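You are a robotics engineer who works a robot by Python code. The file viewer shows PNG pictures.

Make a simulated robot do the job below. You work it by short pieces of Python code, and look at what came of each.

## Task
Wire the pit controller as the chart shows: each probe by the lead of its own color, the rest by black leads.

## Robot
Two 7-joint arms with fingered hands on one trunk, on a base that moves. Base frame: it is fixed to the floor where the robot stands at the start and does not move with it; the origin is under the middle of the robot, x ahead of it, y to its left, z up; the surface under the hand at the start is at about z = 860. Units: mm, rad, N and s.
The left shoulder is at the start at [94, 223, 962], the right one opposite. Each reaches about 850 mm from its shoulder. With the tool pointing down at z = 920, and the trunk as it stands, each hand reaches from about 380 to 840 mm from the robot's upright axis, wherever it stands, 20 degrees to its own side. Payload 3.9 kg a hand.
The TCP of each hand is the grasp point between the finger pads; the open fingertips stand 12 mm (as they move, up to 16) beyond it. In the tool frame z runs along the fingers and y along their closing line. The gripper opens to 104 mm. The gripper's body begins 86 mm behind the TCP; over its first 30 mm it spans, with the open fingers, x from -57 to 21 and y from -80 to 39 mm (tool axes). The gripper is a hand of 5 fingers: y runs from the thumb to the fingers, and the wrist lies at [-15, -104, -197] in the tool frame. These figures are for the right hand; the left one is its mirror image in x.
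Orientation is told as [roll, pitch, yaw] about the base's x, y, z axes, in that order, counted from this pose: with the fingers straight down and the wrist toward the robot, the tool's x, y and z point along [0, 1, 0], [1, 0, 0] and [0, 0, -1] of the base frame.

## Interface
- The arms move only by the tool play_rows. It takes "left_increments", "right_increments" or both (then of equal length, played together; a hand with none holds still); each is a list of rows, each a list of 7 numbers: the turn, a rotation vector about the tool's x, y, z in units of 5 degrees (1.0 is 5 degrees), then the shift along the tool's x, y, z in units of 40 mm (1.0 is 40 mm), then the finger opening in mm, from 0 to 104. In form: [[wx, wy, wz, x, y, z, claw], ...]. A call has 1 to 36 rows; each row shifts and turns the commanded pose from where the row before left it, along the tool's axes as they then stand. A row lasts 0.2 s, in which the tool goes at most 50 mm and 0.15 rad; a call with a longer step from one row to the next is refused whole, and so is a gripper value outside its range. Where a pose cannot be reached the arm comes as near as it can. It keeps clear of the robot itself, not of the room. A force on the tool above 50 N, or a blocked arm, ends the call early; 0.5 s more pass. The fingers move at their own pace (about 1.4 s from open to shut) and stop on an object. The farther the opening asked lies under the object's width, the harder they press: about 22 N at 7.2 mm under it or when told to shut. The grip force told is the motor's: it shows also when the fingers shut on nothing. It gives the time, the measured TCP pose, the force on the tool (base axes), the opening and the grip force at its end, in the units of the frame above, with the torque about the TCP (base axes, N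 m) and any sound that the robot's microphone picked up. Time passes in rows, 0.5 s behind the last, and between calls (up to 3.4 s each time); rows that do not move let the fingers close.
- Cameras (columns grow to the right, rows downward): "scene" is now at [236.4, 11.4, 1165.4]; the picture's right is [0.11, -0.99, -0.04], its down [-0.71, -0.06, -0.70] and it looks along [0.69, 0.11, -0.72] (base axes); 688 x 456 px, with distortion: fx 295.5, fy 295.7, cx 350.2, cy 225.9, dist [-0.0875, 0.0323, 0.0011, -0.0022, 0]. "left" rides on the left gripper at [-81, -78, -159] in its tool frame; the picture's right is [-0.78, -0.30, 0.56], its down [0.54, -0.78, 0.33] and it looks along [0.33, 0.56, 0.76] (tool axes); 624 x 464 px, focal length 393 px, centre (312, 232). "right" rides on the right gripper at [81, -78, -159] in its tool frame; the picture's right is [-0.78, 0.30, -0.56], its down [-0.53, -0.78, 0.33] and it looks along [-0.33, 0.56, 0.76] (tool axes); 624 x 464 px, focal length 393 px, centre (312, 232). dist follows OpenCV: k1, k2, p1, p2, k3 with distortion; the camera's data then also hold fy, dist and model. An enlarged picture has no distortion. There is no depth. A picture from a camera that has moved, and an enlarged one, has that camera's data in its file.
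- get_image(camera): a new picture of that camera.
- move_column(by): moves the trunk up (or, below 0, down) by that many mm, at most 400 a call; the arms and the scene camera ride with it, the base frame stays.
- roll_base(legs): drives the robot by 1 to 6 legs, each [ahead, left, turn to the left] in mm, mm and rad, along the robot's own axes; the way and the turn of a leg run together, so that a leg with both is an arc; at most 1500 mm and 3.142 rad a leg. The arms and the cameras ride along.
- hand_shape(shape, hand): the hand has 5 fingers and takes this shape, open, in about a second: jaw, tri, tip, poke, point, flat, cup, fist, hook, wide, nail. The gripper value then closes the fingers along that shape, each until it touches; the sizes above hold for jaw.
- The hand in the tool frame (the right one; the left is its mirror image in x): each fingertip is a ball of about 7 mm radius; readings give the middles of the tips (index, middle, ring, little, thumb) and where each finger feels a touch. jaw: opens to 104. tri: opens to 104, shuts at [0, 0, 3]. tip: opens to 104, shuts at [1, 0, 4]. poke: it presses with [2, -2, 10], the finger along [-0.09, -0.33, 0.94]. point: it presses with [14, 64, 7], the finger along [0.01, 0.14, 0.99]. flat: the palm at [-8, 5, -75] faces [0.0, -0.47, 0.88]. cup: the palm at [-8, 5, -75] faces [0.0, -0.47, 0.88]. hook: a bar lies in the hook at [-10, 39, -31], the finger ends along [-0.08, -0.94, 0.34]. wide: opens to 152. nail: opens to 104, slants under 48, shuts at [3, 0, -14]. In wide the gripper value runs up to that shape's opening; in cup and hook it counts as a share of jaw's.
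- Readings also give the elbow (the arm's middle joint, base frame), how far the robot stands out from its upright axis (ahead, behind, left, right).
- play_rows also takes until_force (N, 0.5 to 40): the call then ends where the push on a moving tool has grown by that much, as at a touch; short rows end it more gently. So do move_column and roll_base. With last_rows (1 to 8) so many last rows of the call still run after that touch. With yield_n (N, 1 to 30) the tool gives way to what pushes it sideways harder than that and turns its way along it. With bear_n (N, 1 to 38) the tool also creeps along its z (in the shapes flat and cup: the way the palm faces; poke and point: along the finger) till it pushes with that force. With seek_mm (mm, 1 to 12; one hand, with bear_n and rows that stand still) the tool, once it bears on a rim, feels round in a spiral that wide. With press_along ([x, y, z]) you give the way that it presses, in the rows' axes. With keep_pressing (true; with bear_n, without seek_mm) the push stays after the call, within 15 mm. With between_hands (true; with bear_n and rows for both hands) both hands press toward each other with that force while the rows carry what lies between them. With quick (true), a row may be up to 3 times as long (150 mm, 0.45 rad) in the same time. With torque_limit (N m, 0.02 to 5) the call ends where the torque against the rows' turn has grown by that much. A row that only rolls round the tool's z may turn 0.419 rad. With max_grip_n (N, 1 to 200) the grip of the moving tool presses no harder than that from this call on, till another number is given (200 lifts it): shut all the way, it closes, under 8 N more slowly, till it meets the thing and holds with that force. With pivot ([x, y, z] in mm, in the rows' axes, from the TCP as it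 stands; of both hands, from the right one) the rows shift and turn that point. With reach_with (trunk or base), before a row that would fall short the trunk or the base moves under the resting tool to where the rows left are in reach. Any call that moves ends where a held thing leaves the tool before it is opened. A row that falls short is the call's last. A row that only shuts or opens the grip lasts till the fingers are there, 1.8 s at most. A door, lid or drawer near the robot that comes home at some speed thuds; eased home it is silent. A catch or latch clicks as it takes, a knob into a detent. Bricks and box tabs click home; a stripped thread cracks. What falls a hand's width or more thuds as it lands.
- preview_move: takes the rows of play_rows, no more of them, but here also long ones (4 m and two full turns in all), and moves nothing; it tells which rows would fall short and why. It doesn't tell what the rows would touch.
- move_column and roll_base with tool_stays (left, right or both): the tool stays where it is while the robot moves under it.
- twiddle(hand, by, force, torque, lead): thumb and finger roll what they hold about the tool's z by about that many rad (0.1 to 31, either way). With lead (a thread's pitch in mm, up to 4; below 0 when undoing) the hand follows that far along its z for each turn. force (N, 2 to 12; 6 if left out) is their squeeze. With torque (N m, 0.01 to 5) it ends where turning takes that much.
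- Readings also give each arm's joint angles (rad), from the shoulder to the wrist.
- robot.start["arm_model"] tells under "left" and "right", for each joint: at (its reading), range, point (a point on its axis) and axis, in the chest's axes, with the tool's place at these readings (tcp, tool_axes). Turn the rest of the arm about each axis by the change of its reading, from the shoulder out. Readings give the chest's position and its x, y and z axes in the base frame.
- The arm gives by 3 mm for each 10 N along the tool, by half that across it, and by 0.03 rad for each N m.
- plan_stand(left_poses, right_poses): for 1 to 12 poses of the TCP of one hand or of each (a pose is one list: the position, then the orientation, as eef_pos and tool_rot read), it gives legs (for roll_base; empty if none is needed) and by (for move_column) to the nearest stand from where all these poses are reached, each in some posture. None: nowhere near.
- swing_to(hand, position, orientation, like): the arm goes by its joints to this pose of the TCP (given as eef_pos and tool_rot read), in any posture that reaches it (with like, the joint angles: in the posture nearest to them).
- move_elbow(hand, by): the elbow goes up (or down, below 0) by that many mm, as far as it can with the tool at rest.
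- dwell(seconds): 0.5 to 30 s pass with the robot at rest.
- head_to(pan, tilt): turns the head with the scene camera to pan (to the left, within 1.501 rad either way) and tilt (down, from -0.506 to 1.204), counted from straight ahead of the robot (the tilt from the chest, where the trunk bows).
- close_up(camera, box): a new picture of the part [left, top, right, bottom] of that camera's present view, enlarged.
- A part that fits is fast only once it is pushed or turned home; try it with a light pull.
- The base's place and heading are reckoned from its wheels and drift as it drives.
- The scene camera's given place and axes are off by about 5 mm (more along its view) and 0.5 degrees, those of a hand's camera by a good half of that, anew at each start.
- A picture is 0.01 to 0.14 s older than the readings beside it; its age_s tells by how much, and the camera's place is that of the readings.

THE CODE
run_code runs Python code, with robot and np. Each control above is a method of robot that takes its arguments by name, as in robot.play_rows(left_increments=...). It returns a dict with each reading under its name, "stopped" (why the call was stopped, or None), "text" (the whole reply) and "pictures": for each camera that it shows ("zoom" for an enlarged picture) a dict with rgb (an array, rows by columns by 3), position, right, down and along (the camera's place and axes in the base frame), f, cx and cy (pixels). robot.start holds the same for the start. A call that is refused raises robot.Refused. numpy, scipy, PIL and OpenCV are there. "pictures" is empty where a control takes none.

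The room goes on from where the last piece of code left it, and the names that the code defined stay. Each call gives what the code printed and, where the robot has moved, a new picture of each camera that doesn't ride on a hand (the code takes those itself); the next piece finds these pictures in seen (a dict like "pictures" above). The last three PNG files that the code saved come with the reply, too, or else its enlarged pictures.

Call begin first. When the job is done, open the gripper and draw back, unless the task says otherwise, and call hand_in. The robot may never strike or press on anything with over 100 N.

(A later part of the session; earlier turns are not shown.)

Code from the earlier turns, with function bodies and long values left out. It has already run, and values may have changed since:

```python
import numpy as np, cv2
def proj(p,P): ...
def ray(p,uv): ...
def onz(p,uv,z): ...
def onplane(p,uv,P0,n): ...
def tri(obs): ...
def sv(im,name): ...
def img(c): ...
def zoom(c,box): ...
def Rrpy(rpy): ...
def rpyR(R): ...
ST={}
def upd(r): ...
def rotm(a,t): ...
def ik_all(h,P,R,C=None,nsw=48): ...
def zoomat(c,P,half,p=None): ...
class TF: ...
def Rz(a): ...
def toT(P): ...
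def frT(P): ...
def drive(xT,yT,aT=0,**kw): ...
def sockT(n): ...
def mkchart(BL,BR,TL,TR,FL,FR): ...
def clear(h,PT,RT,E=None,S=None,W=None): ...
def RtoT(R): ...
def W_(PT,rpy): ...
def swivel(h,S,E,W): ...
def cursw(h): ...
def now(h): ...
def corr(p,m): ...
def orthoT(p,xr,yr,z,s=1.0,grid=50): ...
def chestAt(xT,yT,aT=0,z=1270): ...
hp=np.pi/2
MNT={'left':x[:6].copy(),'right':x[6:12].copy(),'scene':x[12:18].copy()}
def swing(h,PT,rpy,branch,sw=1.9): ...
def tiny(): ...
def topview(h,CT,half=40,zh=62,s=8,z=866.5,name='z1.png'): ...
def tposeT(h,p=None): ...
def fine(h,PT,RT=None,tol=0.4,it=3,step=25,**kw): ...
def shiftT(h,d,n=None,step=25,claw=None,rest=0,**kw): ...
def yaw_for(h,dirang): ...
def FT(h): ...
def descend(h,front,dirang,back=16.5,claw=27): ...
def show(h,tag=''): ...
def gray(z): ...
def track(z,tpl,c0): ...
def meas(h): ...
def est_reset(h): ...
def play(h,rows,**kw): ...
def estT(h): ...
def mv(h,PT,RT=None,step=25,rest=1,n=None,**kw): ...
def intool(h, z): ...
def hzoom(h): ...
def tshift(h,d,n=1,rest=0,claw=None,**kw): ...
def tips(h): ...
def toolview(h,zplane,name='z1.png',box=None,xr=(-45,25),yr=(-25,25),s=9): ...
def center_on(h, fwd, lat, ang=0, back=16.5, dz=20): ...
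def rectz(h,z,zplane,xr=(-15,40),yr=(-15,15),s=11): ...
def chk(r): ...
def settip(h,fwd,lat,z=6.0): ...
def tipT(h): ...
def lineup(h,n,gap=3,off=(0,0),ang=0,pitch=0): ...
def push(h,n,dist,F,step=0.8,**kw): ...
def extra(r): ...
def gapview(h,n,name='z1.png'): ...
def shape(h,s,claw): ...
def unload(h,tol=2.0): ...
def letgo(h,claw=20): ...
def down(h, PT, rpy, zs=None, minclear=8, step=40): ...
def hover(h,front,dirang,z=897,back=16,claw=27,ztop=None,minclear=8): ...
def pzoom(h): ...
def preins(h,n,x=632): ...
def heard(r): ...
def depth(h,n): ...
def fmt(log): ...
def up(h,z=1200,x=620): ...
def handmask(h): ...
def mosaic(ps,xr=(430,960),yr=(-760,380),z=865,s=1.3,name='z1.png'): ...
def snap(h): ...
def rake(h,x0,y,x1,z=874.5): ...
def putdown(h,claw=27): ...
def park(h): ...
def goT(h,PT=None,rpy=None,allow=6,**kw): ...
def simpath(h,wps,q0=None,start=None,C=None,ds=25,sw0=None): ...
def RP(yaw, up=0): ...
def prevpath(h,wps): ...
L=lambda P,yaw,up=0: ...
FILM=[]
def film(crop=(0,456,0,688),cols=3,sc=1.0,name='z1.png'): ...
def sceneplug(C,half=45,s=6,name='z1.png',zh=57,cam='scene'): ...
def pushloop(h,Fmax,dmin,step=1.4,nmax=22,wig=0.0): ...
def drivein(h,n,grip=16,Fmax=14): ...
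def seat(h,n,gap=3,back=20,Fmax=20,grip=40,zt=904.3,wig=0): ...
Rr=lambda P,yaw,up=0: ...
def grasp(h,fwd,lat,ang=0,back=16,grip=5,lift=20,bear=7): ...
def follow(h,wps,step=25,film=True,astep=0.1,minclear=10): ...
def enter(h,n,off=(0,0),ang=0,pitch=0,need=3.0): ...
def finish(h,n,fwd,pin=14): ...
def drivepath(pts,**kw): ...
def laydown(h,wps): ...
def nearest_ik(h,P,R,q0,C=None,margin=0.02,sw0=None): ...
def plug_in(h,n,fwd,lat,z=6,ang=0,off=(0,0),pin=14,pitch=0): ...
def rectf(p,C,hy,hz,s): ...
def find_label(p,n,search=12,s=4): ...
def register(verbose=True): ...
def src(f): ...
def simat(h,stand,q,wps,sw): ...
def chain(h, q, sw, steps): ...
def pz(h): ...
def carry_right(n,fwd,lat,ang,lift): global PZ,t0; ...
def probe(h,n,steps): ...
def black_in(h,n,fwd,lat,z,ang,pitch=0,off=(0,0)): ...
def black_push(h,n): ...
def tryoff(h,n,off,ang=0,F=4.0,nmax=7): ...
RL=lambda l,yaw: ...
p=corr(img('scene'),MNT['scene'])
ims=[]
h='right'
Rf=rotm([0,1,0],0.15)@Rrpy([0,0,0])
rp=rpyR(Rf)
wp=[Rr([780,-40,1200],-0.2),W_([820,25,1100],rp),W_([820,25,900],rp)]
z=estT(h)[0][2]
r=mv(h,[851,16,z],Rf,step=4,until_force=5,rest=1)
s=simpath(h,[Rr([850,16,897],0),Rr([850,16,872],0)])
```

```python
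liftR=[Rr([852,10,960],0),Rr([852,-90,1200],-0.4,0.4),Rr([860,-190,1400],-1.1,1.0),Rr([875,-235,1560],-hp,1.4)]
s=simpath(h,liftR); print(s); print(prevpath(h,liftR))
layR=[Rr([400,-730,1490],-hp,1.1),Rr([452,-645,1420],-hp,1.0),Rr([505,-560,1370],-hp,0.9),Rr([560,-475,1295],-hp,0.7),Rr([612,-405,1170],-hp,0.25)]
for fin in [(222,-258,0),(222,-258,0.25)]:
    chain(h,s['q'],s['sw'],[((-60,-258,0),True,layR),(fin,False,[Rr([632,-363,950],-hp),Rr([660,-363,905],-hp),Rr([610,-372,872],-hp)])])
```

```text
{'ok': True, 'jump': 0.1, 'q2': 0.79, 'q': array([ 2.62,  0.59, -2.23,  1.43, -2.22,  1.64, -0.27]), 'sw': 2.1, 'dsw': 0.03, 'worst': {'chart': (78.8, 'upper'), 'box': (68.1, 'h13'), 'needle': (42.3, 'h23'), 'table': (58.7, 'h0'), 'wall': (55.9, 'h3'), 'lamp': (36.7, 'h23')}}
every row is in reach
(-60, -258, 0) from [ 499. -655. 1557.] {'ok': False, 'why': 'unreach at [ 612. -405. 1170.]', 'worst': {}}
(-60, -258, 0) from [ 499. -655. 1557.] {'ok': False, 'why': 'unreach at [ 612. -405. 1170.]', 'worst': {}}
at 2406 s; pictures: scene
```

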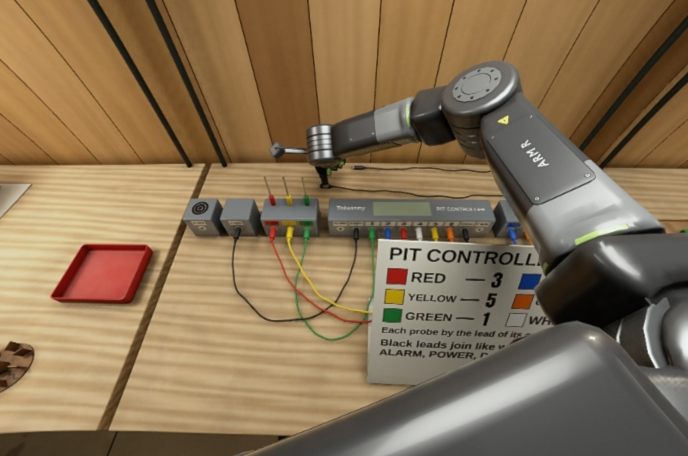

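```python
layR=[Rr([400,-730,1490],-hp,1.1),Rr([452,-645,1420],-hp,1.0),Rr([505,-560,1370],-hp,0.9),Rr([565,-480,1290],-hp,0.65)]
layR2=[Rr([612,-405,1170],-hp,0.25)]
for fin in [(200,-258,0),(222,-220,0.2)]:
    chain(h,s['q'],s['sw'],[((-60,-258,0),True,layR),(fin,False,layR2+[Rr([632,-363,950],-hp),Rr([660,-363,905],-hp),Rr([610,-372,872],-hp)])])
```

```text
(-60, -258, 0) from [ 499. -655. 1557.] {'ok': True, 'jump': 0.14, 'q2': 1.13, 'q': array([ 2.2 ,  0.36, -2.07,  1.32, -1.82,  1.61, -0.55]), 'sw': 2.12, 'dsw': 0.6, 'worst': {}}
   head dist [298, 346, 286, 261, 306]
   stays q [ 2.54  0.66 -1.92  2.28 -1.48  1.94 -0.01]
(200, -258, 0) from [ 565. -480. 1290.] {'ok': True, 'jump': 0.08, 'q2': 0.62, 'q': array([ 1.56,  0.11, -2.24,  1.52, -1.64,  1.54, -0.13]), 'sw': 2.1, 'dsw': 0.02, 'worst': {'chart': (35.3, 'fore'), 'box': (4.0, 'h3'), 'needle': (52.4, 'h3'), 'table': (12.0, 'h0')}}
   head dist [105, 189, 387, 440, 443]
(-60, -258, 0) from [ 499. -655. 1557.] {'ok': True, 'jump': 0.14, 'q2': 1.13, 'q': array([ 2.2 ,  0.36, -2.07,  1.32, -1.82,  1.61, -0.55]), 'sw': 2.12, 'dsw': 0.6, 'worst': {}}
   head dist [298, 346, 286, 261, 306]
(222, -220, 0.2) tool_stays unreachable
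at 2406 s; pictures: none, as the robot has not moved
```

```python
layR=[Rr([400,-730,1490],-hp,1.1),Rr([452,-645,1420],-hp,1.0),Rr([505,-560,1370],-hp,0.9),Rr([560,-480,1290],-hp,0.7),Rr([595,-430,1190],-hp+0.15,0.5)]
chain(h,s['q'],s['sw'],[((-60,-258,0),True,layR),((205,-258,0),False,[Rr([632,-363,950],-hp),Rr([660,-363,905],-hp),Rr([610,-372,872],-hp)])])
```

```text
(-60, -258, 0) from [ 499. -655. 1557.] {'ok': True, 'jump': 0.14, 'q2': 1.13, 'q': array([ 1.98,  0.25, -2.03,  1.17, -1.86,  1.52, -0.68]), 'sw': 2.07, 'dsw': 0.6, 'worst': {}}
   head dist [298, 346, 286, 261, 296, 356]
   stays q [ 2.26  0.53 -1.95  2.26 -1.62  1.82  0.01]
(205, -258, 0) from [ 595. -430. 1190.] {'ok': True, 'jump': 0.09, 'q2': 0.5, 'q': array([ 1.54,  0.13, -2.19,  1.54, -1.67,  1.58, -0.11]), 'sw': 2.04, 'dsw': 0.03, 'worst': {'chart': (36.2, 'fore'), 'box': (4.0, 'h3'), 'needle': (52.4, 'h3'), 'table': (12.0, 'h0')}}
   head dist [151, 384, 437, 441]
at 2406 s; pictures: none, as the robot has not moved
```

```python
FILM.clear(); PZ=[]
grasp(h,15.2,-1.5,-0.07,back=15.8,lift=20); t0=ST['time_s']; pz(h)
assert 1<ST[h+'_gripper_width']<9, ST[h+'_gripper_width']
follow(h,liftR,step=38,film=True,astep=0.12); pz(h)
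drivepath([(-60,-58,0.345),(-60,-258,0)]); pz(h)
follow(h,layR[:1],step=14,film=False); upd(robot.head_to(pan=-0.3,tilt=0.95)); FILM.append(img('scene')['rgb'])
follow(h,[(layR[0][0]-[0,0,42],layR[0][1])],step=8); pz(h); follow(h,layR[1:],step=25); pz(h)
drivepath([(205,-258,0)],tool_stays=h); register()
film(cols=5,sc=0.45,name='z2.png')
preins(h,'cFAN'); pz(h); print('held for',ST['time_s']-t0)
sv(np.vstack([np.hstack(PZ[:3]),np.hstack(PZ[3:6])]),'z3.png')
```

```text
touch z 871.9 [-1.8 -0.6  6.9]
  tips [8.6, 8.8, 4.4] [-8.3, 8.2, 4.0] [-1.6, -13.9, 3.3] touch [[8.8, 3.6, 3.6], [-8.4, 2.8, 3.5], None, None, [-1.2, -9.2, 3.9]] w 6.7 g 5.2 F [-0.1 -0.2 -0.7]
  at [ 876. -234. 1560.] t 2420.0 tz [3.6, 4.3, 4.2]
base T [ -60. -256.    0.] 0.001 t 2425.1 []
  at [ 400. -731. 1491.] t 2428.3 tz [5.5, 5.1, 5.7]
  at [ 401. -729. 1448.] t 2432.6 tz [5.1, 4.8, 6.2]
  at [ 594. -428. 1192.] t 2440.9 tz [4.9, 4.6, 6.1]
base T [ 201. -254.    0.] 0.002 t 2446.9 []
reg n=25 shift [-1.29  1.04  2.55] rms 0.07 base [ 202. -254.    0.]
  >> ['stopped in row 3 (right hand): the held thing left the tool; the commanded pose is now the measured one']
STOPPED stopped in row 3 (right hand): the held thing left the tool; the commanded pose is now the measured one
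Traceback (most recent call last):
  File "code193", line 11, in <module>
    preins(h,'cFAN'); pz(h); print('held for',ST['time_s']-t0)
    ~~~~~~^^^^^^^^^^
  File "code57", line 15, in preins
    chk(goT(h,[x,SOCK[n]+sg*2.5,906],[0,0,sg*hp],step=15,quiet=True,minclear=3)); mv(h,[x,SOCK[n]+sg*2.5,906],Rrpy([0,0,sg*hp]),rest=2); now(h); tips(h)
    ~~~^^^^^^^^^^^^^^^^^^^^^^^^^^^^^^^^^^^^^^^^^^^^^^^^^^^^^^^^^^^^^^^^^^^^^^^^^
  File "code48", line 6, in chk
    if r['stopped']: raise RuntimeError(r['stopped'])
                     ^^^^^^^^^^^^^^^^^^^^^^^^^^^^^^^^
RuntimeError: stopped in row 3 (right hand): the held thing left the tool; the commanded pose is now the measured one
at 2453 s; pictures: scene, z2.png
```

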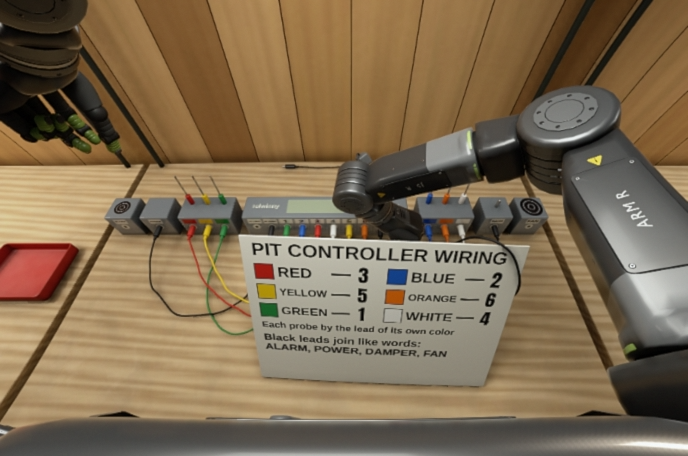

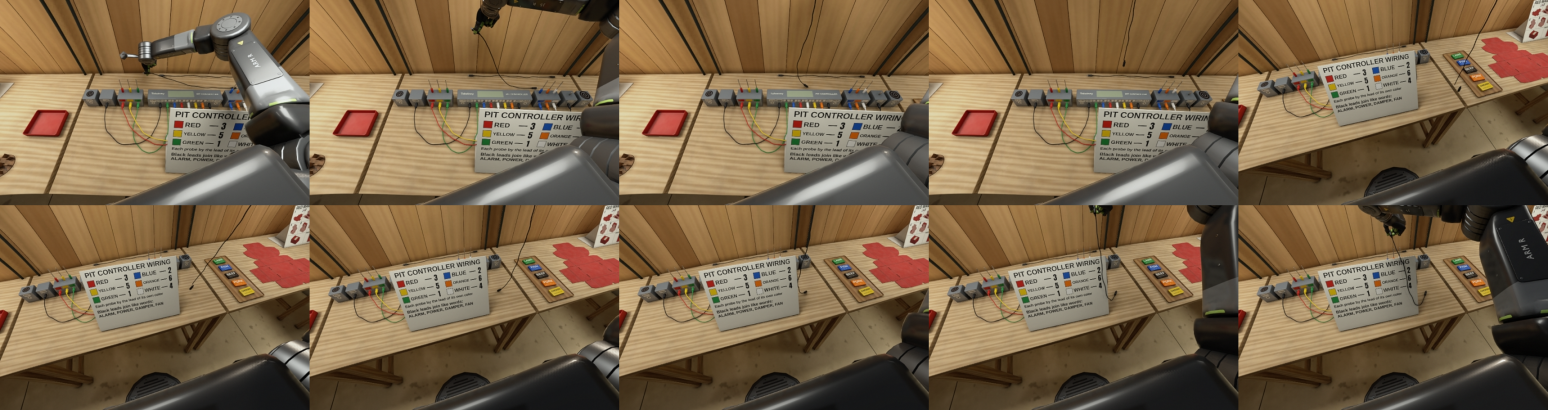

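```python
now(h); tips(h); sv(img(h)['rgb'],'z1.png')
tshift(h,[0,0,0],n=2,claw=26,max_grip_n=200)
z=zoom('scene',[400,170,620,400]); sv(z['rgb'],'z2.png')
sv(np.hstack(PZ),'z3.png')
```

```text
right T [ 632.2 -362.4  905.4] rpy [0.004, 0.008, -1.577] F [-0.4  0.7  0.3] w 0.0 g 4.2 sw 2.02 q [ 1.56  0.12 -2.14  1.49 -1.66  1.63 -0.18] {'chart': (57.3, 'fore'), 'box': (32.1, 'h3'), 'needle': (77.6, 'h3'), 'table': (45.1, 'h0')}
  tips [8.2, 3.7, 4.0] [-7.4, 4.5, 3.9] [0.3, -6.9, 2.6] touch [[7.6, 4.3, 4.6], [-9.0, 2.5, 3.8], None, None, [-1.0, -8.6, 5.3]] w 0.0 g 4.2 F [-0.4  0.7  0.3]
at 2457 s; pictures: scene, z1.png, z2.png, z3.png
```

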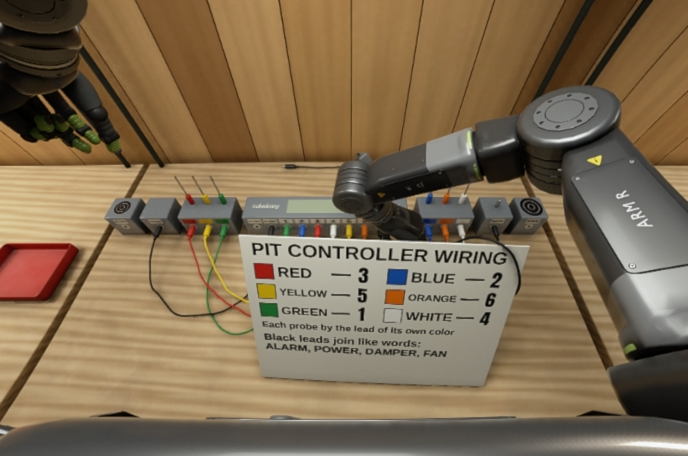

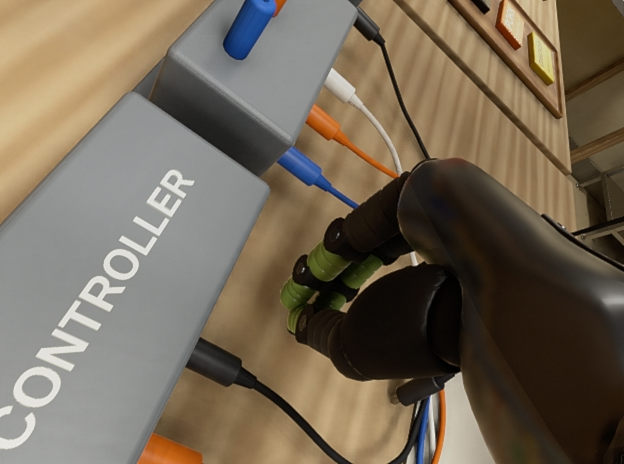

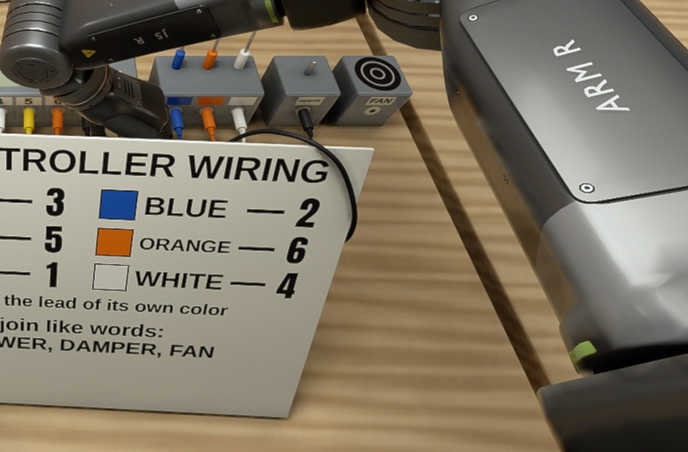

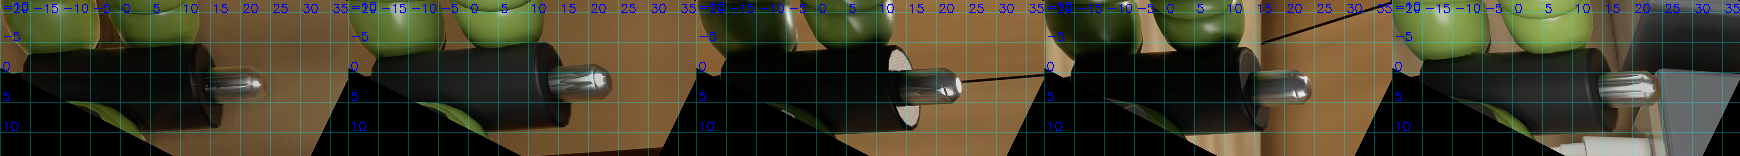

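```python
r=shiftT(h,[15,0,30],step=10,until_force=3); print(r['stopped'])
r=shiftT(h,[15,0,110],step=15,until_force=3); print(r['stopped']); now(h)
goT(h,[660,-380,1230],[0,0,-hp],step=25); a=snap(h); sv(a[1]['rgb'],'z1.png')
goT(h,[640,-560,1230],[0,0,-2.6],step=30); a=snap(h); sv(a[1]['rgb'],'z2.png')
goT(h,[600,-640,1200],[0,0,-3.5],step=30); a=snap(h); sv(a[1]['rgb'],'z3.png')
```

```text
None
None
right T [ 664.1 -362.9 1045.9] rpy [0.004, 0.008, -1.577] F [-0.6  0.7 -0.5] w 26.3 g 0.1 sw 2.01 q [ 1.8   0.18 -2.    1.51 -1.51  1.82 -0.32] {'needle': (65.9, 'h1')}
right T [ 659.9 -379.  1229.6] rpy [0.002, -0.001, -1.578] F [-0.2  0.7 -0.4] w 26.3 g 0.1 sw 2.21 q [ 2.23  0.19 -2.02  1.44 -1.22  1.96 -0.57] {}
right T [ 640.4 -561.2 1231. ] rpy [-0.003, -0.003, -2.598] F [ 0.1 -0.3  1.1] w 26.3 g 0.1 sw 2.38 q [ 2.35  0.42 -2.5   1.27 -0.82  2.02 -0.13] {}
right T [ 601.4 -640.7 1199. ] rpy [0.004, 0.0, 2.788] F [-0.1  0.3 -1.3] w 26.3 g 0.0 sw 2.12 q [ 2.31  0.77 -2.48  1.25 -0.64  2.    0.61] {}
at 2474 s; pictures: scene, z1.png, z2.png, z3.png
```

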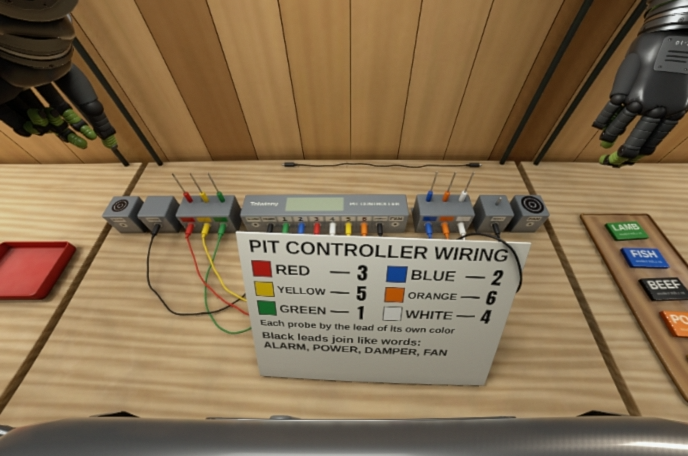

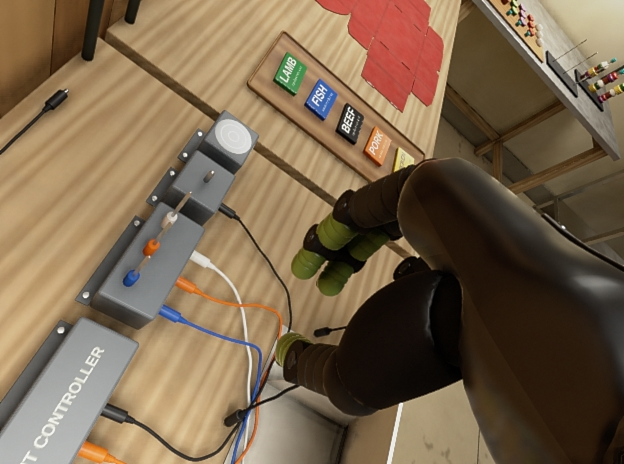

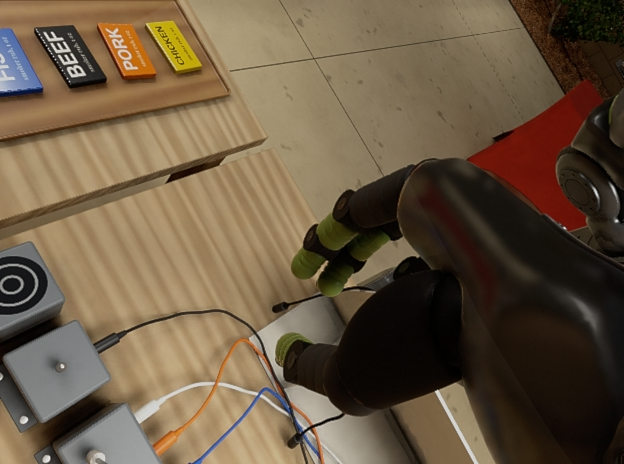

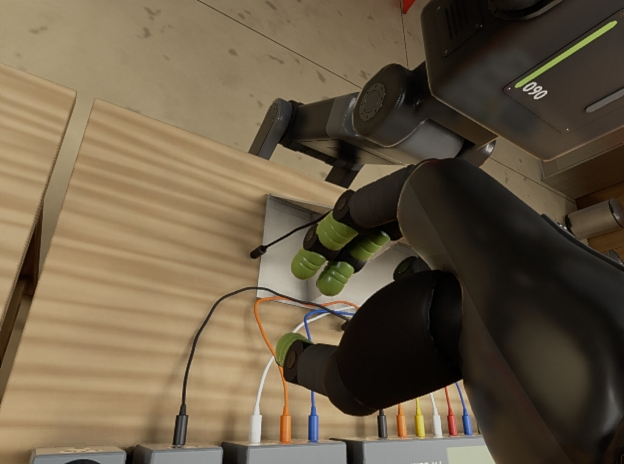

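```python
a3=a[1]
goT(h,[660,-480,1260],[0,0,-3.2],step=30); a4=snap(h)[1]; sv(a4['rgb'],'z1.png')
goT(h,[640,-330,1260],[0,0,-2.3],step=30); a5=snap(h)[1]; sv(a5['rgb'],'z2.png')
goT(h,[560,-300,1280],[0,0,-1.5],step=30); a6=snap(h)[1]; sv(a6['rgb'],'z3.png')
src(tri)
```

```text
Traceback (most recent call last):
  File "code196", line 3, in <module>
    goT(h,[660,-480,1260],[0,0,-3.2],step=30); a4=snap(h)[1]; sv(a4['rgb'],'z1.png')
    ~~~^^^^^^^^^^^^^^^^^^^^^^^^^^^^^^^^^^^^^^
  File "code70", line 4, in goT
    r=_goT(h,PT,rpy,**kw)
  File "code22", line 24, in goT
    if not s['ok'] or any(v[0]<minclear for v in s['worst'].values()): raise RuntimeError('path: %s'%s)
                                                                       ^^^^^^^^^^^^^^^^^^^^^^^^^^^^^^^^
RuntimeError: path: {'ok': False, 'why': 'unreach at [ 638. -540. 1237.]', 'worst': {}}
at 2474 s; pictures: none, as the robot has not moved
```

```python
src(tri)
goT(h,[620,-620,1100],[0,0,-3.3],step=30); a4=snap(h)[1]; sv(a4['rgb'],'z1.png')
goT(h,[640,-520,1140],[0,0,-2.6],step=30); a5=snap(h)[1]; sv(a5['rgb'],'z2.png')
goT(h,[650,-380,1190],[0,0,-1.9],step=30); a6=snap(h)[1]; sv(a6['rgb'],'z3.png')
```

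```text
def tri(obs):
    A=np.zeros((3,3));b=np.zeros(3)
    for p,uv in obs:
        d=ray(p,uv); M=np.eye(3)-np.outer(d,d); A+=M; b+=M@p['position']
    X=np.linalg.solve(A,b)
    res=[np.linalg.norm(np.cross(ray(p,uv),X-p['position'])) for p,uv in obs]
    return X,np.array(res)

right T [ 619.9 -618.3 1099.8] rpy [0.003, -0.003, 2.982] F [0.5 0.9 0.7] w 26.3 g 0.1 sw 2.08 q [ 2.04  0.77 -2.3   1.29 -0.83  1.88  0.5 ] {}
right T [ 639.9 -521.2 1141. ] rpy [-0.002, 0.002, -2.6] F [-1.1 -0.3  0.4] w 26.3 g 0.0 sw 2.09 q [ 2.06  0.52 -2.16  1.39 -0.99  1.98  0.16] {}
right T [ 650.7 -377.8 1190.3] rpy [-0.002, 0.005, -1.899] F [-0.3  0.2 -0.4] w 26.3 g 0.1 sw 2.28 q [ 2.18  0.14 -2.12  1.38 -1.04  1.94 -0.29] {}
at 2480 s; pictures: scene, z1.png, z2.png, z3.png
```

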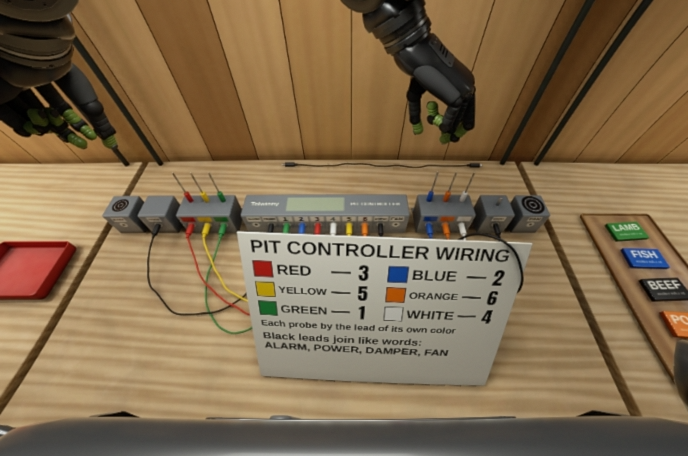

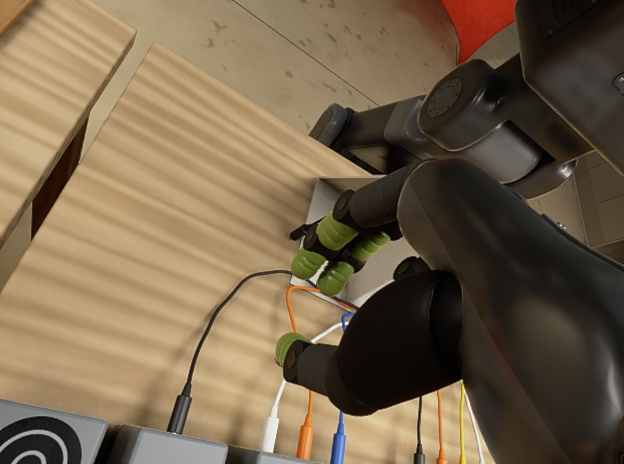

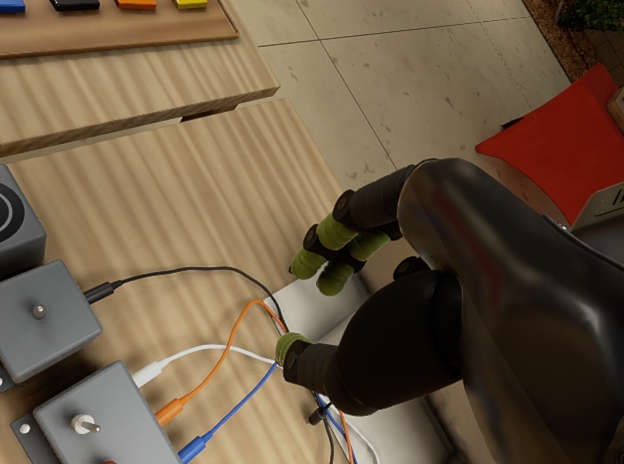

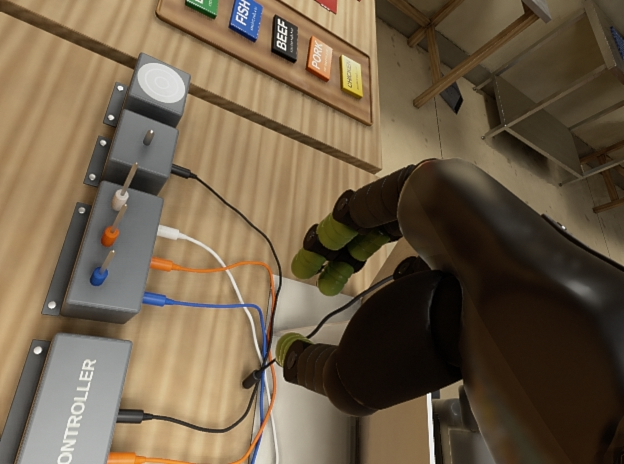

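```python
S1=corr(img('scene'),MNT['scene']); Z1=corr(zoomat('scene',frT([480,-470,1080]),90,S1),MNT['scene'])
goT(h,[640,-580,1260],[0,0,-1.2],step=35)
drivepath([(-80,-258,0),(-80,-900,0.45)]); 
upd(robot.head_to(pan=0.2,tilt=0.7)); upd(robot.dwell(seconds=1))
sv(Z1['rgb'],'z1.png'); now('left'); now('right')
```

```text
right T [ 637.2 -582.  1259.9] rpy [0.007, 0.001, -1.203] F [ 0.6 -0.7 -0.3] w 26.3 g 0.0 sw 1.98 q [ 2.5   0.79 -2.19  1.84 -1.54  1.81 -1.16] {}
base T [ -82. -903.    0.] 0.441 t 2488.9 []
left T [ 115.8 -420.5 1229.4] rpy [0.001, 0.002, 1.75] F [ 0.2 -0.   0.9] w 24.3 g 0.0 sw 1.90 q [ 2.53  0.94 -2.21  2.03 -1.56  1.9  -1.01] {}
right T [  445.7 -1007.7  1259.8] rpy [0.004, -0.006, -0.765] F [-0.9 -0.6 -0.4] w 26.3 g 0.2 sw 1.99 q [ 2.5   0.78 -2.19  1.84 -1.55  1.81 -1.16] {}
at 2491 s; pictures: scene, z1.png
```

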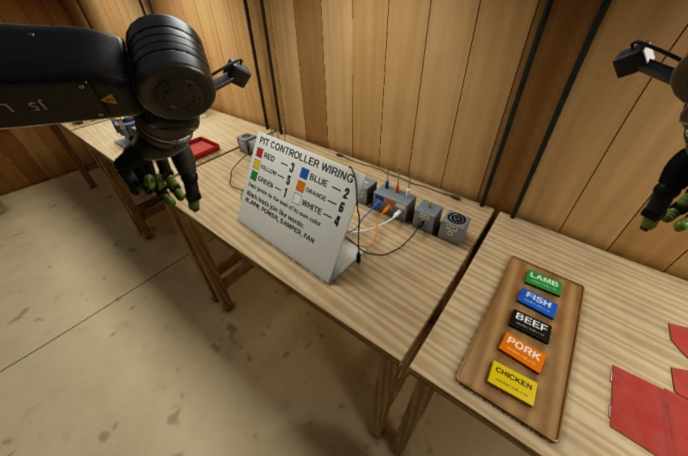

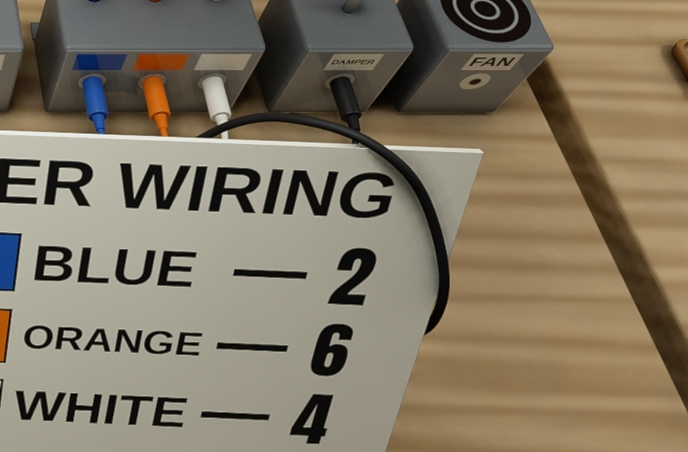

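```python
S2=corr(img('scene'),MNT['scene']); Z2=corr(zoom('scene',[270,140,470,290]),MNT['scene']); sv(Z2['rgb'],'z1.png')
Z2b=corr(zoom('scene',[305,205,420,281]),MNT['scene']); sv(Z2b['rgb'],'z2.png')
for n in ('FAN','DAMPER'): print(n, proj(Z2,frT(sockT(n))))
```

```text
FAN [580.35 282.32]
DAMPER [498.74 248.32]
at 2491 s; pictures: z1.png, z2.png
```

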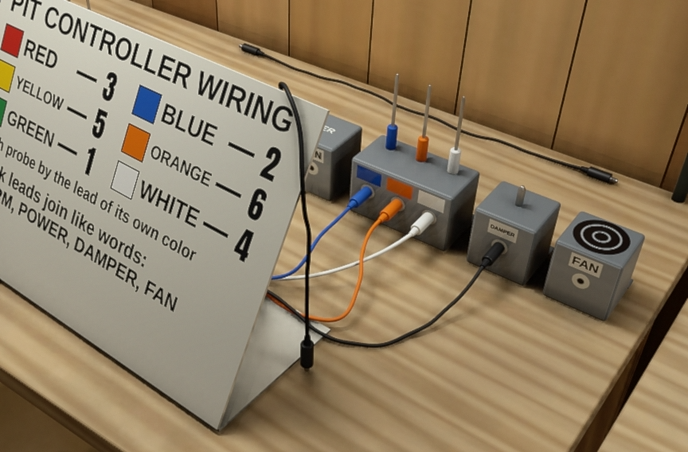

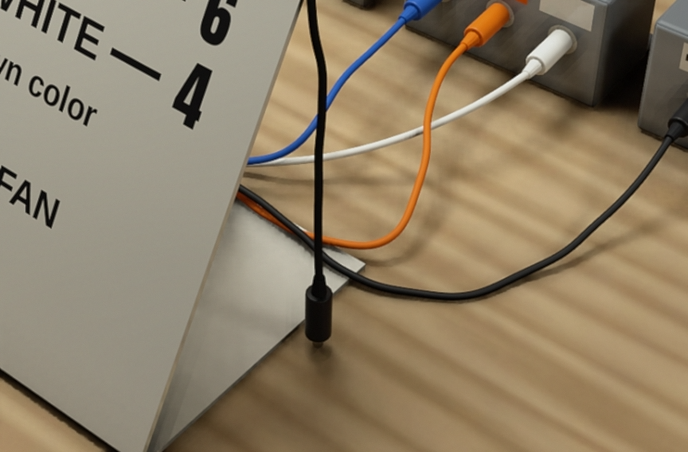

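```python
print('B tip',toT(onz(Z2b,(318,347),861)))
print('FAN sock px', proj(Z2,frT(sockT('FAN'))),'seen (580,281)')
X,res=tri([(Z2b,(318,313)),(a3,(258,252)),(a4,(297,233))]); print('B',toT(X),res)
X,res=tri([(a5,(318,414)),(a6,(252,380))]); print('A',toT(X),res)
print('cord at edge',toT(onplane(Z2,(303,190),frT([0,-509,0]),Rz(TF.a)@[0,1,0.])), toT(onplane(Z1,(445,290),frT([0,-509,0]),Rz(TF.a)@[0,1,0.])))
for uv in [(307,230),(307,260),(306,300),(306,330)]: print(uv,toT(onplane(Z2,uv,frT([0,-516,0]),Rz(TF.a)@[0,1,0.])))
print('corner',toT(tri([(Z1,(483,150)),(Z2,(329,109))])[0]), 'top cross',toT(tri([(Z1,(380,146)),(Z2,(286,88))])[0]))
```

```text
B tip [ 448.08 -523.37  861.  ]
FAN sock px [580.35 282.32] seen (580,281)
B [ 447.68 -525.73  883.39] [2.99 1.69 2.67]
A [ 528.82 -367.63  878.52] [0.24 0.24]
cord at edge [ 457.52 -509.   1064.23] [ 451.4  -509.   1075.35]
(307, 230) [ 454.47 -516.   1027.19]
(307, 260) [ 455.43 -516.    993.03]
(306, 300) [ 455.2 -516.   945.3]
(306, 330) [ 456.25 -516.    905.91]
corner [ 487.1  -511.37 1126.87] top cross [ 485.84 -469.16 1132.13]
at 2491 s; pictures: none, as the robot has not moved
```

```python
h='right'; now(h)
wpA=[Rr([440,-850,1150],-0.4,0.6),Rr([450,-640,990],0,1.25),Rr([450,-560,960],0,1.25)]
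wpB=[Rr([450,-523,955],0,1.25),Rr([450,-560,1000],0,1.25),Rr([470,-565,1200],0,1.25),Rr([505,-530,1330],0,1.25),Rr([590,-520,1440],-0.3,1.25),Rr([590,-680,1440],-0.3,1.25),Rr([450,-750,1430],-0.3,1.25)]
for st in [(-50,-800,0.44),(-50,-700,0.2),(-50,-600,0.0),(-50,-500,0.0)]:
    chain(h,ST[h+'_joint angles'],cursw(h),[(st,True,wpA),(st,False,wpB)])
```

```text
right T [  445.7 -1007.7  1259.8] rpy [0.004, -0.006, -0.765] F [-0.9 -0.6 -0.4] w 26.3 g 0.2 sw 1.99 q [ 2.5   0.78 -2.19  1.84 -1.55  1.81 -1.16] {}
(-50, -800, 0.44) from [ 478. -906. 1261.] {'ok': False, 'jump': 3.5, 'q2': 1.13, 'q': array([ 0.85,  0.56, -1.43,  1.62, -0.48, -0.61,  2.95]), 'sw': 1.3, 'dsw': 0.69, 'worst': {'chart': (47.4, 'h1'), 'table': (63.4, 'h10')}}
   head dist [269, 291, 433, 457]
   stays q [ 0.85  0.56 -1.43  1.62 -0.48 -0.61  2.95]
(-50, -800, 0.44) from [ 450. -560.  960.] {'ok': True, 'jump': 0.1, 'q2': 1.02, 'q': array([ 1.87,  1.02, -1.12,  2.17,  1.  , -1.33,  2.38]), 'sw': 1.3, 'dsw': 0.05, 'worst': {'chart': (10.4, 'h1'), 'table': (58.4, 'h10')}}
   head dist [457, 466, 424, 301, 277, 291, 303, 216]
(-50, -700, 0.2) from [ 437. -929. 1261.] {'ok': True, 'jump': 0.21, 'q2': 1.16, 'q': array([ 0.44,  0.39, -0.82,  1.63, -2.77,  0.35, -1.55]), 'sw': 0.73, 'dsw': 1.26, 'worst': {'chart': (47.4, 'h1'), 'table': (63.4, 'h10')}}
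   head dist [269, 308, 436, 450]
   stays q [ 0.44  0.39 -0.82  1.63 -2.77  0.35 -1.55]
(-50, -700, 0.2) from [ 450. -560.  960.] {'ok': True, 'jump': 0.1, 'q2': 0.73, 'q': array([ 1.33,  0.73, -0.42,  2.07, -2.15,  1.48, -1.23]), 'sw': 0.73, 'dsw': 0.11, 'worst': {'chart': (10.4, 'h1'), 'table': (58.4, 'h10')}}
   head dist [450, 454, 416, 290, 270, 273, 314, 253]
(-50, -600, 0.0) from [ 382. -921. 1261.] {'ok': True, 'jump': 0.82, 'q2': 1.13, 'q': array([ 1.36,  0.5 , -2.15,  1.58, -1.13, -0.5 , -2.31]), 'sw': 1.98, 'dsw': 0.51, 'worst': {'chart': (47.4, 'h1'), 'table': (63.4, 'h10')}}
   head dist [269, 345, 454, 456]
   stays q [ 1.36  0.5  -2.15  1.58 -1.13 -0.5  -2.31]
(-50, -600, 0.0) from [ 450. -560.  960.] {'ok': True, 'jump': 0.93, 'q2': 0.88, 'q': array([ 2.84,  0.88, -2.53,  1.89, -1.01,  0.23, -1.64]), 'sw': 2.01, 'dsw': 0.3, 'worst': {'chart': (10.4, 'h1'), 'table': (58.4, 'h10')}}
   head dist [456, 455, 423, 300, 281, 278, 347, 306]
(-50, -500, 0.0) from [ 382. -821. 1261.] {'ok': True, 'jump': 1.04, 'q2': 1.39, 'q': array([ 1.33,  0.76, -2.1 ,  1.6 , -1.63, -0.42, -1.92]), 'sw': 1.99, 'dsw': 0.82, 'worst': {'chart': (47.4, 'h1'), 'table': (63.4, 'h10')}}
   head dist [269, 416, 498, 485]
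   stays q [ 1.33  0.76 -2.1   1.6  -1.63 -0.42 -1.92]
(-50, -500, 0.0) from [ 450. -560.  960.] {'ok': False, 'jump': 1.65, 'q2': 1.14, 'q': array([ 2.83,  1.14, -2.49,  1.76, -0.77,  0.48, -2.09]), 'sw': 1.69, 'dsw': 0.5, 'worst': {'chart': (10.4, 'h1'), 'table': (58.4, 'h10')}}
   head dist [485, 476, 454, 343, 316, 314, 414, 387]
at 2491 s; pictures: none, as the robot has not moved
```

```python
import itertools
res=[]
for st in [(-50,-800,0.44),(-50,-650,0.3),(-50,-500,0.2),(-50,-500,0.0),(100,-364,0.0)]:
  for yaw in (0.5,0.8,1.1):
    for upv in (0.95,1.25):
        C=chestAt(*st); P,R=Rr([450,-523,955],yaw,upv)
        so=[o for o in ik_all(h,P,R,C,nsw=48) if o['m']>0.05 and o['q'][5]>0]
        for o in so: o['sw']=swivel(h,o['S'],o['E'],o['W'])
        so=[o for o in so if abs(o['sw']-1.95)<0.1]
        if not so: print(st,yaw,upv,'none'); continue
        o=so[0]; cl=clear(h,toT(P),RtoT(R),toT(o['E']),toT(o['S']))
        print(st,yaw,upv,o['q'].round(2),{k:v for k,v in cl.items() if v[0]<40})
```

```text
(-50, -800, 0.44) 0.5 0.95 [ 1.45  0.4  -2.09  1.34  2.22  0.11  0.57] {'chart': (-7.1, 'h1')}
(-50, -800, 0.44) 0.5 1.25 [ 1.34  0.39 -2.11  1.2   1.36  0.41  1.55] {'chart': (-4.5, 'h1')}
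(-50, -800, 0.44) 0.8 0.95 [ 1.42  0.32 -2.08  1.03  0.2   0.43  2.47] {'chart': (-7.3, 'h3')}
(-50, -800, 0.44) 0.8 1.25 [ 1.29  0.27 -2.08  0.81  0.54  0.74  2.31] {'chart': (-4.7, 'h3')}
(-50, -800, 0.44) 1.1 0.95 [ 1.32  0.1  -2.04  0.46  0.02  1.01  2.5 ] {'chart': (-4.6, 'h2')}
(-50, -800, 0.44) 1.1 1.25 none
(-50, -650, 0.3) 0.5 0.95 [ 1.44  0.64 -2.06  1.51  0.72  0.12  1.88] {'chart': (-7.1, 'h1')}
(-50, -650, 0.3) 0.5 1.25 [ 1.32  0.61 -2.06  1.36  0.87  0.47  1.86] {'chart': (-4.5, 'h1')}
(-50, -650, 0.3) 0.8 0.95 [ 1.42  0.54 -2.04  1.23  0.03  0.54  2.45] {'chart': (-7.3, 'h3')}
(-50, -650, 0.3) 0.8 1.25 [ 1.29  0.48 -2.03  1.    0.33  0.85  2.33] {'chart': (-4.7, 'h3')}
(-50, -650, 0.3) 1.1 0.95 [ 1.36  0.36 -1.99  0.83 -0.1   1.02  2.43] {'chart': (-4.6, 'h2')}
(-50, -650, 0.3) 1.1 1.25 [ 1.18  0.14 -1.98  0.27  0.12  1.46  2.47] {'chart': (-5.8, 'h2')}
(-50, -500, 0.2) 0.5 0.95 [ 1.42  0.87 -2.04  1.52  0.07  0.38  2.36] {'chart': (-7.1, 'h1')}
(-50, -500, 0.2) 0.5 1.25 [ 1.28  0.82 -2.01  1.33  0.42  0.69  2.17] {'chart': (-4.5, 'h1')}
(-50, -500, 0.2) 0.8 0.95 [ 1.39  0.73 -1.99  1.23 -0.1   0.79  2.41] {'chart': (-7.3, 'h3')}
(-50, -500, 0.2) 0.8 1.25 [ 1.26  0.64 -1.97  0.97  0.15  1.09  2.37] {'chart': (-4.7, 'h3')}
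(-50, -500, 0.2) 1.1 0.95 [ 1.35  0.54 -1.94  0.86 -0.2   1.22  2.35] {'chart': (-4.6, 'h2')}
(-50, -500, 0.2) 1.1 1.25 [ 1.18  0.29 -1.93  0.29  0.01  1.66  2.4 ] {'chart': (-5.8, 'h2')}
(-50, -500, 0.0) 0.5 0.95 [ 1.42  0.57 -2.04  1.31  0.03  0.49  2.44] {'chart': (-7.1, 'h1')}
(-50, -500, 0.0) 0.5 1.25 [ 1.3   0.51 -2.04  1.1   0.35  0.79  2.29] {'chart': (-4.5, 'h1')}
(-50, -500, 0.0) 0.8 0.95 [ 1.38  0.41 -2.    0.95 -0.1   0.94  2.43] {'chart': (-7.3, 'h3')}
(-50, -500, 0.0) 0.8 1.25 [ 1.23  0.27 -1.99  0.57  0.12  1.3   2.44] {'chart': (-4.7, 'h3')}
(-50, -500, 0.0) 1.1 0.95 [ 1.26  0.04 -1.93  0.18 -0.21  1.57  2.31] {'chart': (-4.6, 'h2')}
(-50, -500, 0.0) 1.1 1.25 none
(100, -364, 0.0) 0.5 0.95 [ 1.31  1.18 -1.96  1.84 -0.27  0.49  2.42] {'chart': (-7.1, 'h1')}
(100, -364, 0.0) 0.5 1.25 [ 1.15  1.11 -1.9   1.64  0.08  0.77  2.22] {'chart': (-4.5, 'h1')}
(100, -364, 0.0) 0.8 0.95 [ 1.47  1.   -2.13  1.63 -0.2   0.8   2.29] {'chart': (-7.3, 'h3')}
(100, -364, 0.0) 0.8 1.25 [ 1.18  0.95 -1.86  1.41 -0.13  1.09  2.35] {'chart': (-4.7, 'h3')}
(100, -364, 0.0) 1.1 0.95 [ 1.42  0.85 -2.04  1.43 -0.32  1.11  2.28] {'chart': (-4.6, 'h2')}
(100, -364, 0.0) 1.1 1.25 [ 1.27  0.74 -1.99  1.17 -0.15  1.39  2.31] {'chart': (-5.8, 'h2')}
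at 2491 s; pictures: none, as the robot has not moved
```

```python
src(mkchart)
for st in [(-50,-800,0.44),(-50,-650,0.0),(-50,-800,0.0),(195,-340,-0.05)]:
  for yaw in (-0.4,0.0):
    for upv in (0.55,0.75):
        C=chestAt(*st); P,R=Rr([450,-520,960],yaw,upv)
        so=[o for o in ik_all(h,P,R,C,nsw=48) if o['m']>0.05 and o['q'][5]>0]
        for o in so: o['sw']=swivel(h,o['S'],o['E'],o['W'])
        so=[o for o in so if abs(o['sw']-1.95)<0.1]
        if not so: print(st,yaw,upv,'none'); continue
        o=so[0]; cl=clear(h,toT(P),RtoT(R),toT(o['E']),toT(o['S']))
        print(st,yaw,upv,o['q'].round(2),{k:v for k,v in cl.items() if v[0]<40})
```

```text
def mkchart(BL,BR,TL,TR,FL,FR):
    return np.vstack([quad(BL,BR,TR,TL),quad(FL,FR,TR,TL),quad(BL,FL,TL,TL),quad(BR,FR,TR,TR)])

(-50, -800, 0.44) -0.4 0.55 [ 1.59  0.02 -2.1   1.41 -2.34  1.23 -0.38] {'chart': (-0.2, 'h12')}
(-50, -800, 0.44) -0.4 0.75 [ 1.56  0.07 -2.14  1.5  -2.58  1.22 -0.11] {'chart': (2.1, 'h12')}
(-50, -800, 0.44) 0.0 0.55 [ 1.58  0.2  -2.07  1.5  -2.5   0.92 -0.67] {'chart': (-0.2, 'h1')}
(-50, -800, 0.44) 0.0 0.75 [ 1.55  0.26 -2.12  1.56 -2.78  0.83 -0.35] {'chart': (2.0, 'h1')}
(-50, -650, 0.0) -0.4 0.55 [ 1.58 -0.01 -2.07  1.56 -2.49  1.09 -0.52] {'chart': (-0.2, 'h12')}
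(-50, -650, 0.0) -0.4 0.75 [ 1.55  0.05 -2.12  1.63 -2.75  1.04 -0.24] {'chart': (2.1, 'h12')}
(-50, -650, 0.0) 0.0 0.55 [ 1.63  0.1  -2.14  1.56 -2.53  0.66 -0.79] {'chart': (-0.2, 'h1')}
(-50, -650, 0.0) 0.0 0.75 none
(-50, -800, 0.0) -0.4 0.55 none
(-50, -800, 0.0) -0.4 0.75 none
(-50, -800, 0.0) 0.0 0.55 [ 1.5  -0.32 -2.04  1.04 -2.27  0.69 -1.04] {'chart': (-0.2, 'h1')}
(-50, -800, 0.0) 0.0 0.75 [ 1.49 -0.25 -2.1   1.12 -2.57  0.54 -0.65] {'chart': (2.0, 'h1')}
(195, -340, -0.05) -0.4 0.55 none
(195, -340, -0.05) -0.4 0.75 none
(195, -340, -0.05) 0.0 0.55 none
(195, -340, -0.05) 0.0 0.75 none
at 2491 s; pictures: none, as the robot has not moved
```

```python
wpA=[Rr([440,-800,1150],-0.4,0.3),Rr([445,-620,990],-0.2,0.6),Rr([445,-565,945],-0.2,0.6)]
wpB=[Rr([452,-511,940],-0.2,0.6),Rr([450,-540,1000],-0.2,0.6),Rr([455,-542,1100],-0.2,0.6),Rr([475,-540,1200],-0.2,0.6),Rr([510,-530,1290],-0.2,0.6),Rr([560,-540,1320],-0.3,0.6),Rr([560,-690,1320],-0.4,0.6),Rr([430,-750,1300],-0.4,0.6)]
for st in [(-60,-700,0.3),(-60,-620,0.2)]:
    chain(h,ST[h+'_joint angles'],cursw(h),[(st,True,wpA),(st,False,wpB)])
```

```text
(-60, -700, 0.3) from [ 448. -879. 1261.] {'ok': True, 'jump': 0.1, 'q2': 0.92, 'q': array([ 1.59,  0.38, -2.16,  1.79, -2.71,  1.02, -0.41]), 'sw': 1.99, 'dsw': 0.03, 'worst': {'chart': (50.5, 'h1'), 'table': (78.5, 'h0')}}
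   head dist [269, 280, 379, 412]
   stays q [ 1.59  0.38 -2.16  1.79 -2.71  1.02 -0.41]
(-60, -700, 0.3) from [ 445. -565.  945.] {'ok': True, 'jump': 0.11, 'q2': 0.88, 'q': array([ 2.71,  0.88, -2.25,  2.14, -1.68,  1.13, -1.03]), 'sw': 1.99, 'dsw': 0.03, 'worst': {'chart': (-3.7, 'h1'), 'table': (73.5, 'h0')}}
   head dist [412, 421, 367, 290, 242, 243, 279, 291, 213]
(-60, -620, 0.2) from [ 427. -849. 1261.] {'ok': True, 'jump': 0.12, 'q2': 1.02, 'q': array([ 1.6 ,  0.5 , -2.18,  1.88, -2.8 ,  0.93, -0.47]), 'sw': 1.99, 'dsw': 0.03, 'worst': {'chart': (50.5, 'h1'), 'table': (78.5, 'h0')}}
   head dist [269, 316, 384, 417]
   stays q [ 1.6   0.5  -2.18  1.88 -2.8   0.93 -0.47]
(-60, -620, 0.2) from [ 445. -565.  945.] {'ok': True, 'jump': 0.1, 'q2': 0.93, 'q': array([ 2.88,  0.93, -2.49,  2.11, -1.59,  0.94, -1.26]), 'sw': 1.99, 'dsw': 0.03, 'worst': {'chart': (-3.7, 'h1'), 'table': (73.5, 'h0')}}
   head dist [417, 418, 368, 292, 244, 242, 277, 314, 254]
at 2491 s; pictures: none, as the robot has not moved
```

```python
print([j['range'] for j in robot.start['arm_model']['right']['joints']] if 'joints' in robot.start['arm_model']['right'] else list(robot.start['arm_model']['right'].keys()))
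drivepath([(-60,-720,0.33)]); register(); shape(h,'tip',40)
YU=(-0.15,0.52)
follow(h,[Rr([440,-800,1150],-0.4,0.3),Rr([445,-620,990],*YU)],step=35,film=False); b1=snap(h)[1]; sv(b1['rgb'],'z1.png')
follow(h,[Rr([450,-560,945],*YU)],step=20,film=False); b2=snap(h)[1]; sv(b2['rgb'],'z2.png'); now(h)
S3=corr(img('scene'),MNT['scene'])
```

```text
['at', 'range', 'point', 'axis', 'slides', 'tcp', 'tool_axes']
base T [ -53. -716.    0.] 0.327 t 2493.5 []
reg n=7 shift [ 3.46 -0.01 -4.64] rms 0.17 base [ -56. -719.    0.]
  at [ 445. -619.  989.] t 2503.2 tz [4.6, 3.8, 5.3]
  at [ 449. -560.  945.] t 2504.9 tz [4.6, 3.8, 5.3]
right T [ 449.9 -561.8  946.5] rpy [0.526, -0.002, -0.147] F [0.5 1.1 0.8] w 40.9 g 0.1 sw 1.98 q [ 1.59  0.34 -2.13  1.72 -2.61  1.   -0.55] {'chart': (44.7, 'h1')}
at 2505 s; pictures: scene, z1.png, z2.png
```

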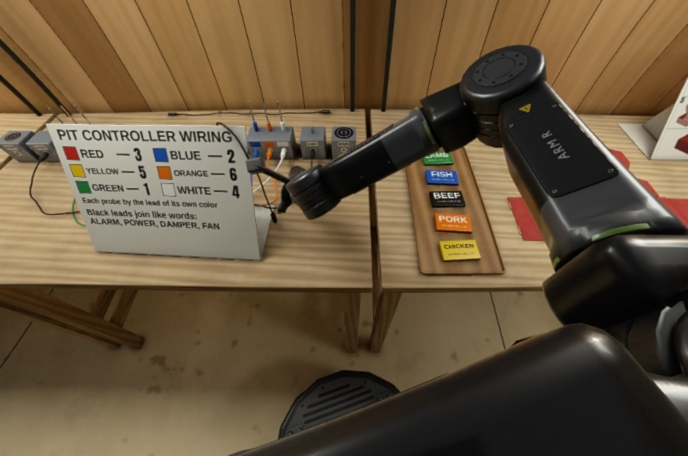

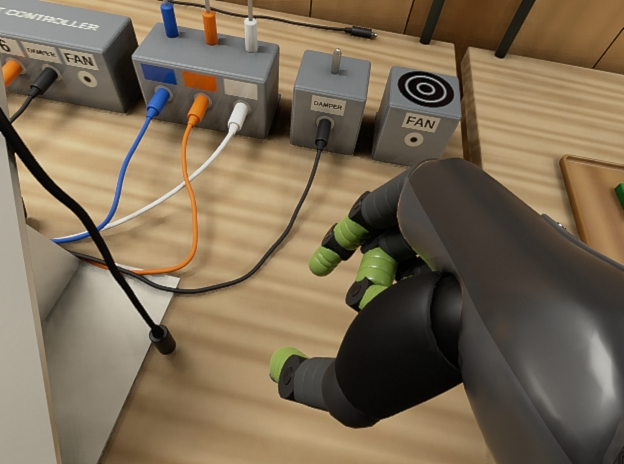

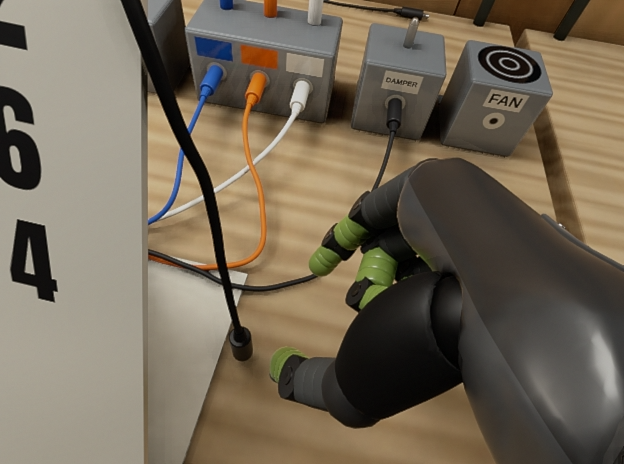

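```python
for u1,u2 in [((159,334),(239,336)),((90,228),(206,185))]:
    X,res=tri([(b1,u1),(b2,u2)]); print(toT(X),res)
Z3=corr(zoom('scene',[215,155,330,231]),MNT['scene']); sv(Z3['rgb'],'z1.png')
# cord as the meet of two view planes
def vplane(p,u,v): n=np.cross(ray(p,u),ray(p,v)); return n/np.linalg.norm(n),p['position']
n1,c1=vplane(b1,(150,320),(100,245)); n2,c2=vplane(b2,(234,315),(212,210))
for z in (920,940,960,980):
    X=np.linalg.solve(np.array([n1,n2,[0,0,1]]),[n1@c1,n2@c2,z]); print(z,toT(X), proj(Z3,X))
```

```text
[ 448.72 -523.74  884.13] [0.07 0.07]
[ 451.44 -521.71 1015.36] [2.56 2.56]
920 [ 449.81 -522.65  920.  ] [337.02 312.36]
940 [ 449.95 -522.48  940.  ] [325.56 280.64]
960 [ 450.09 -522.31  960.  ] [313.56 247.4 ]
980 [ 450.23 -522.14  980.  ] [300.97 212.52]
at 2505 s; pictures: z1.png
```

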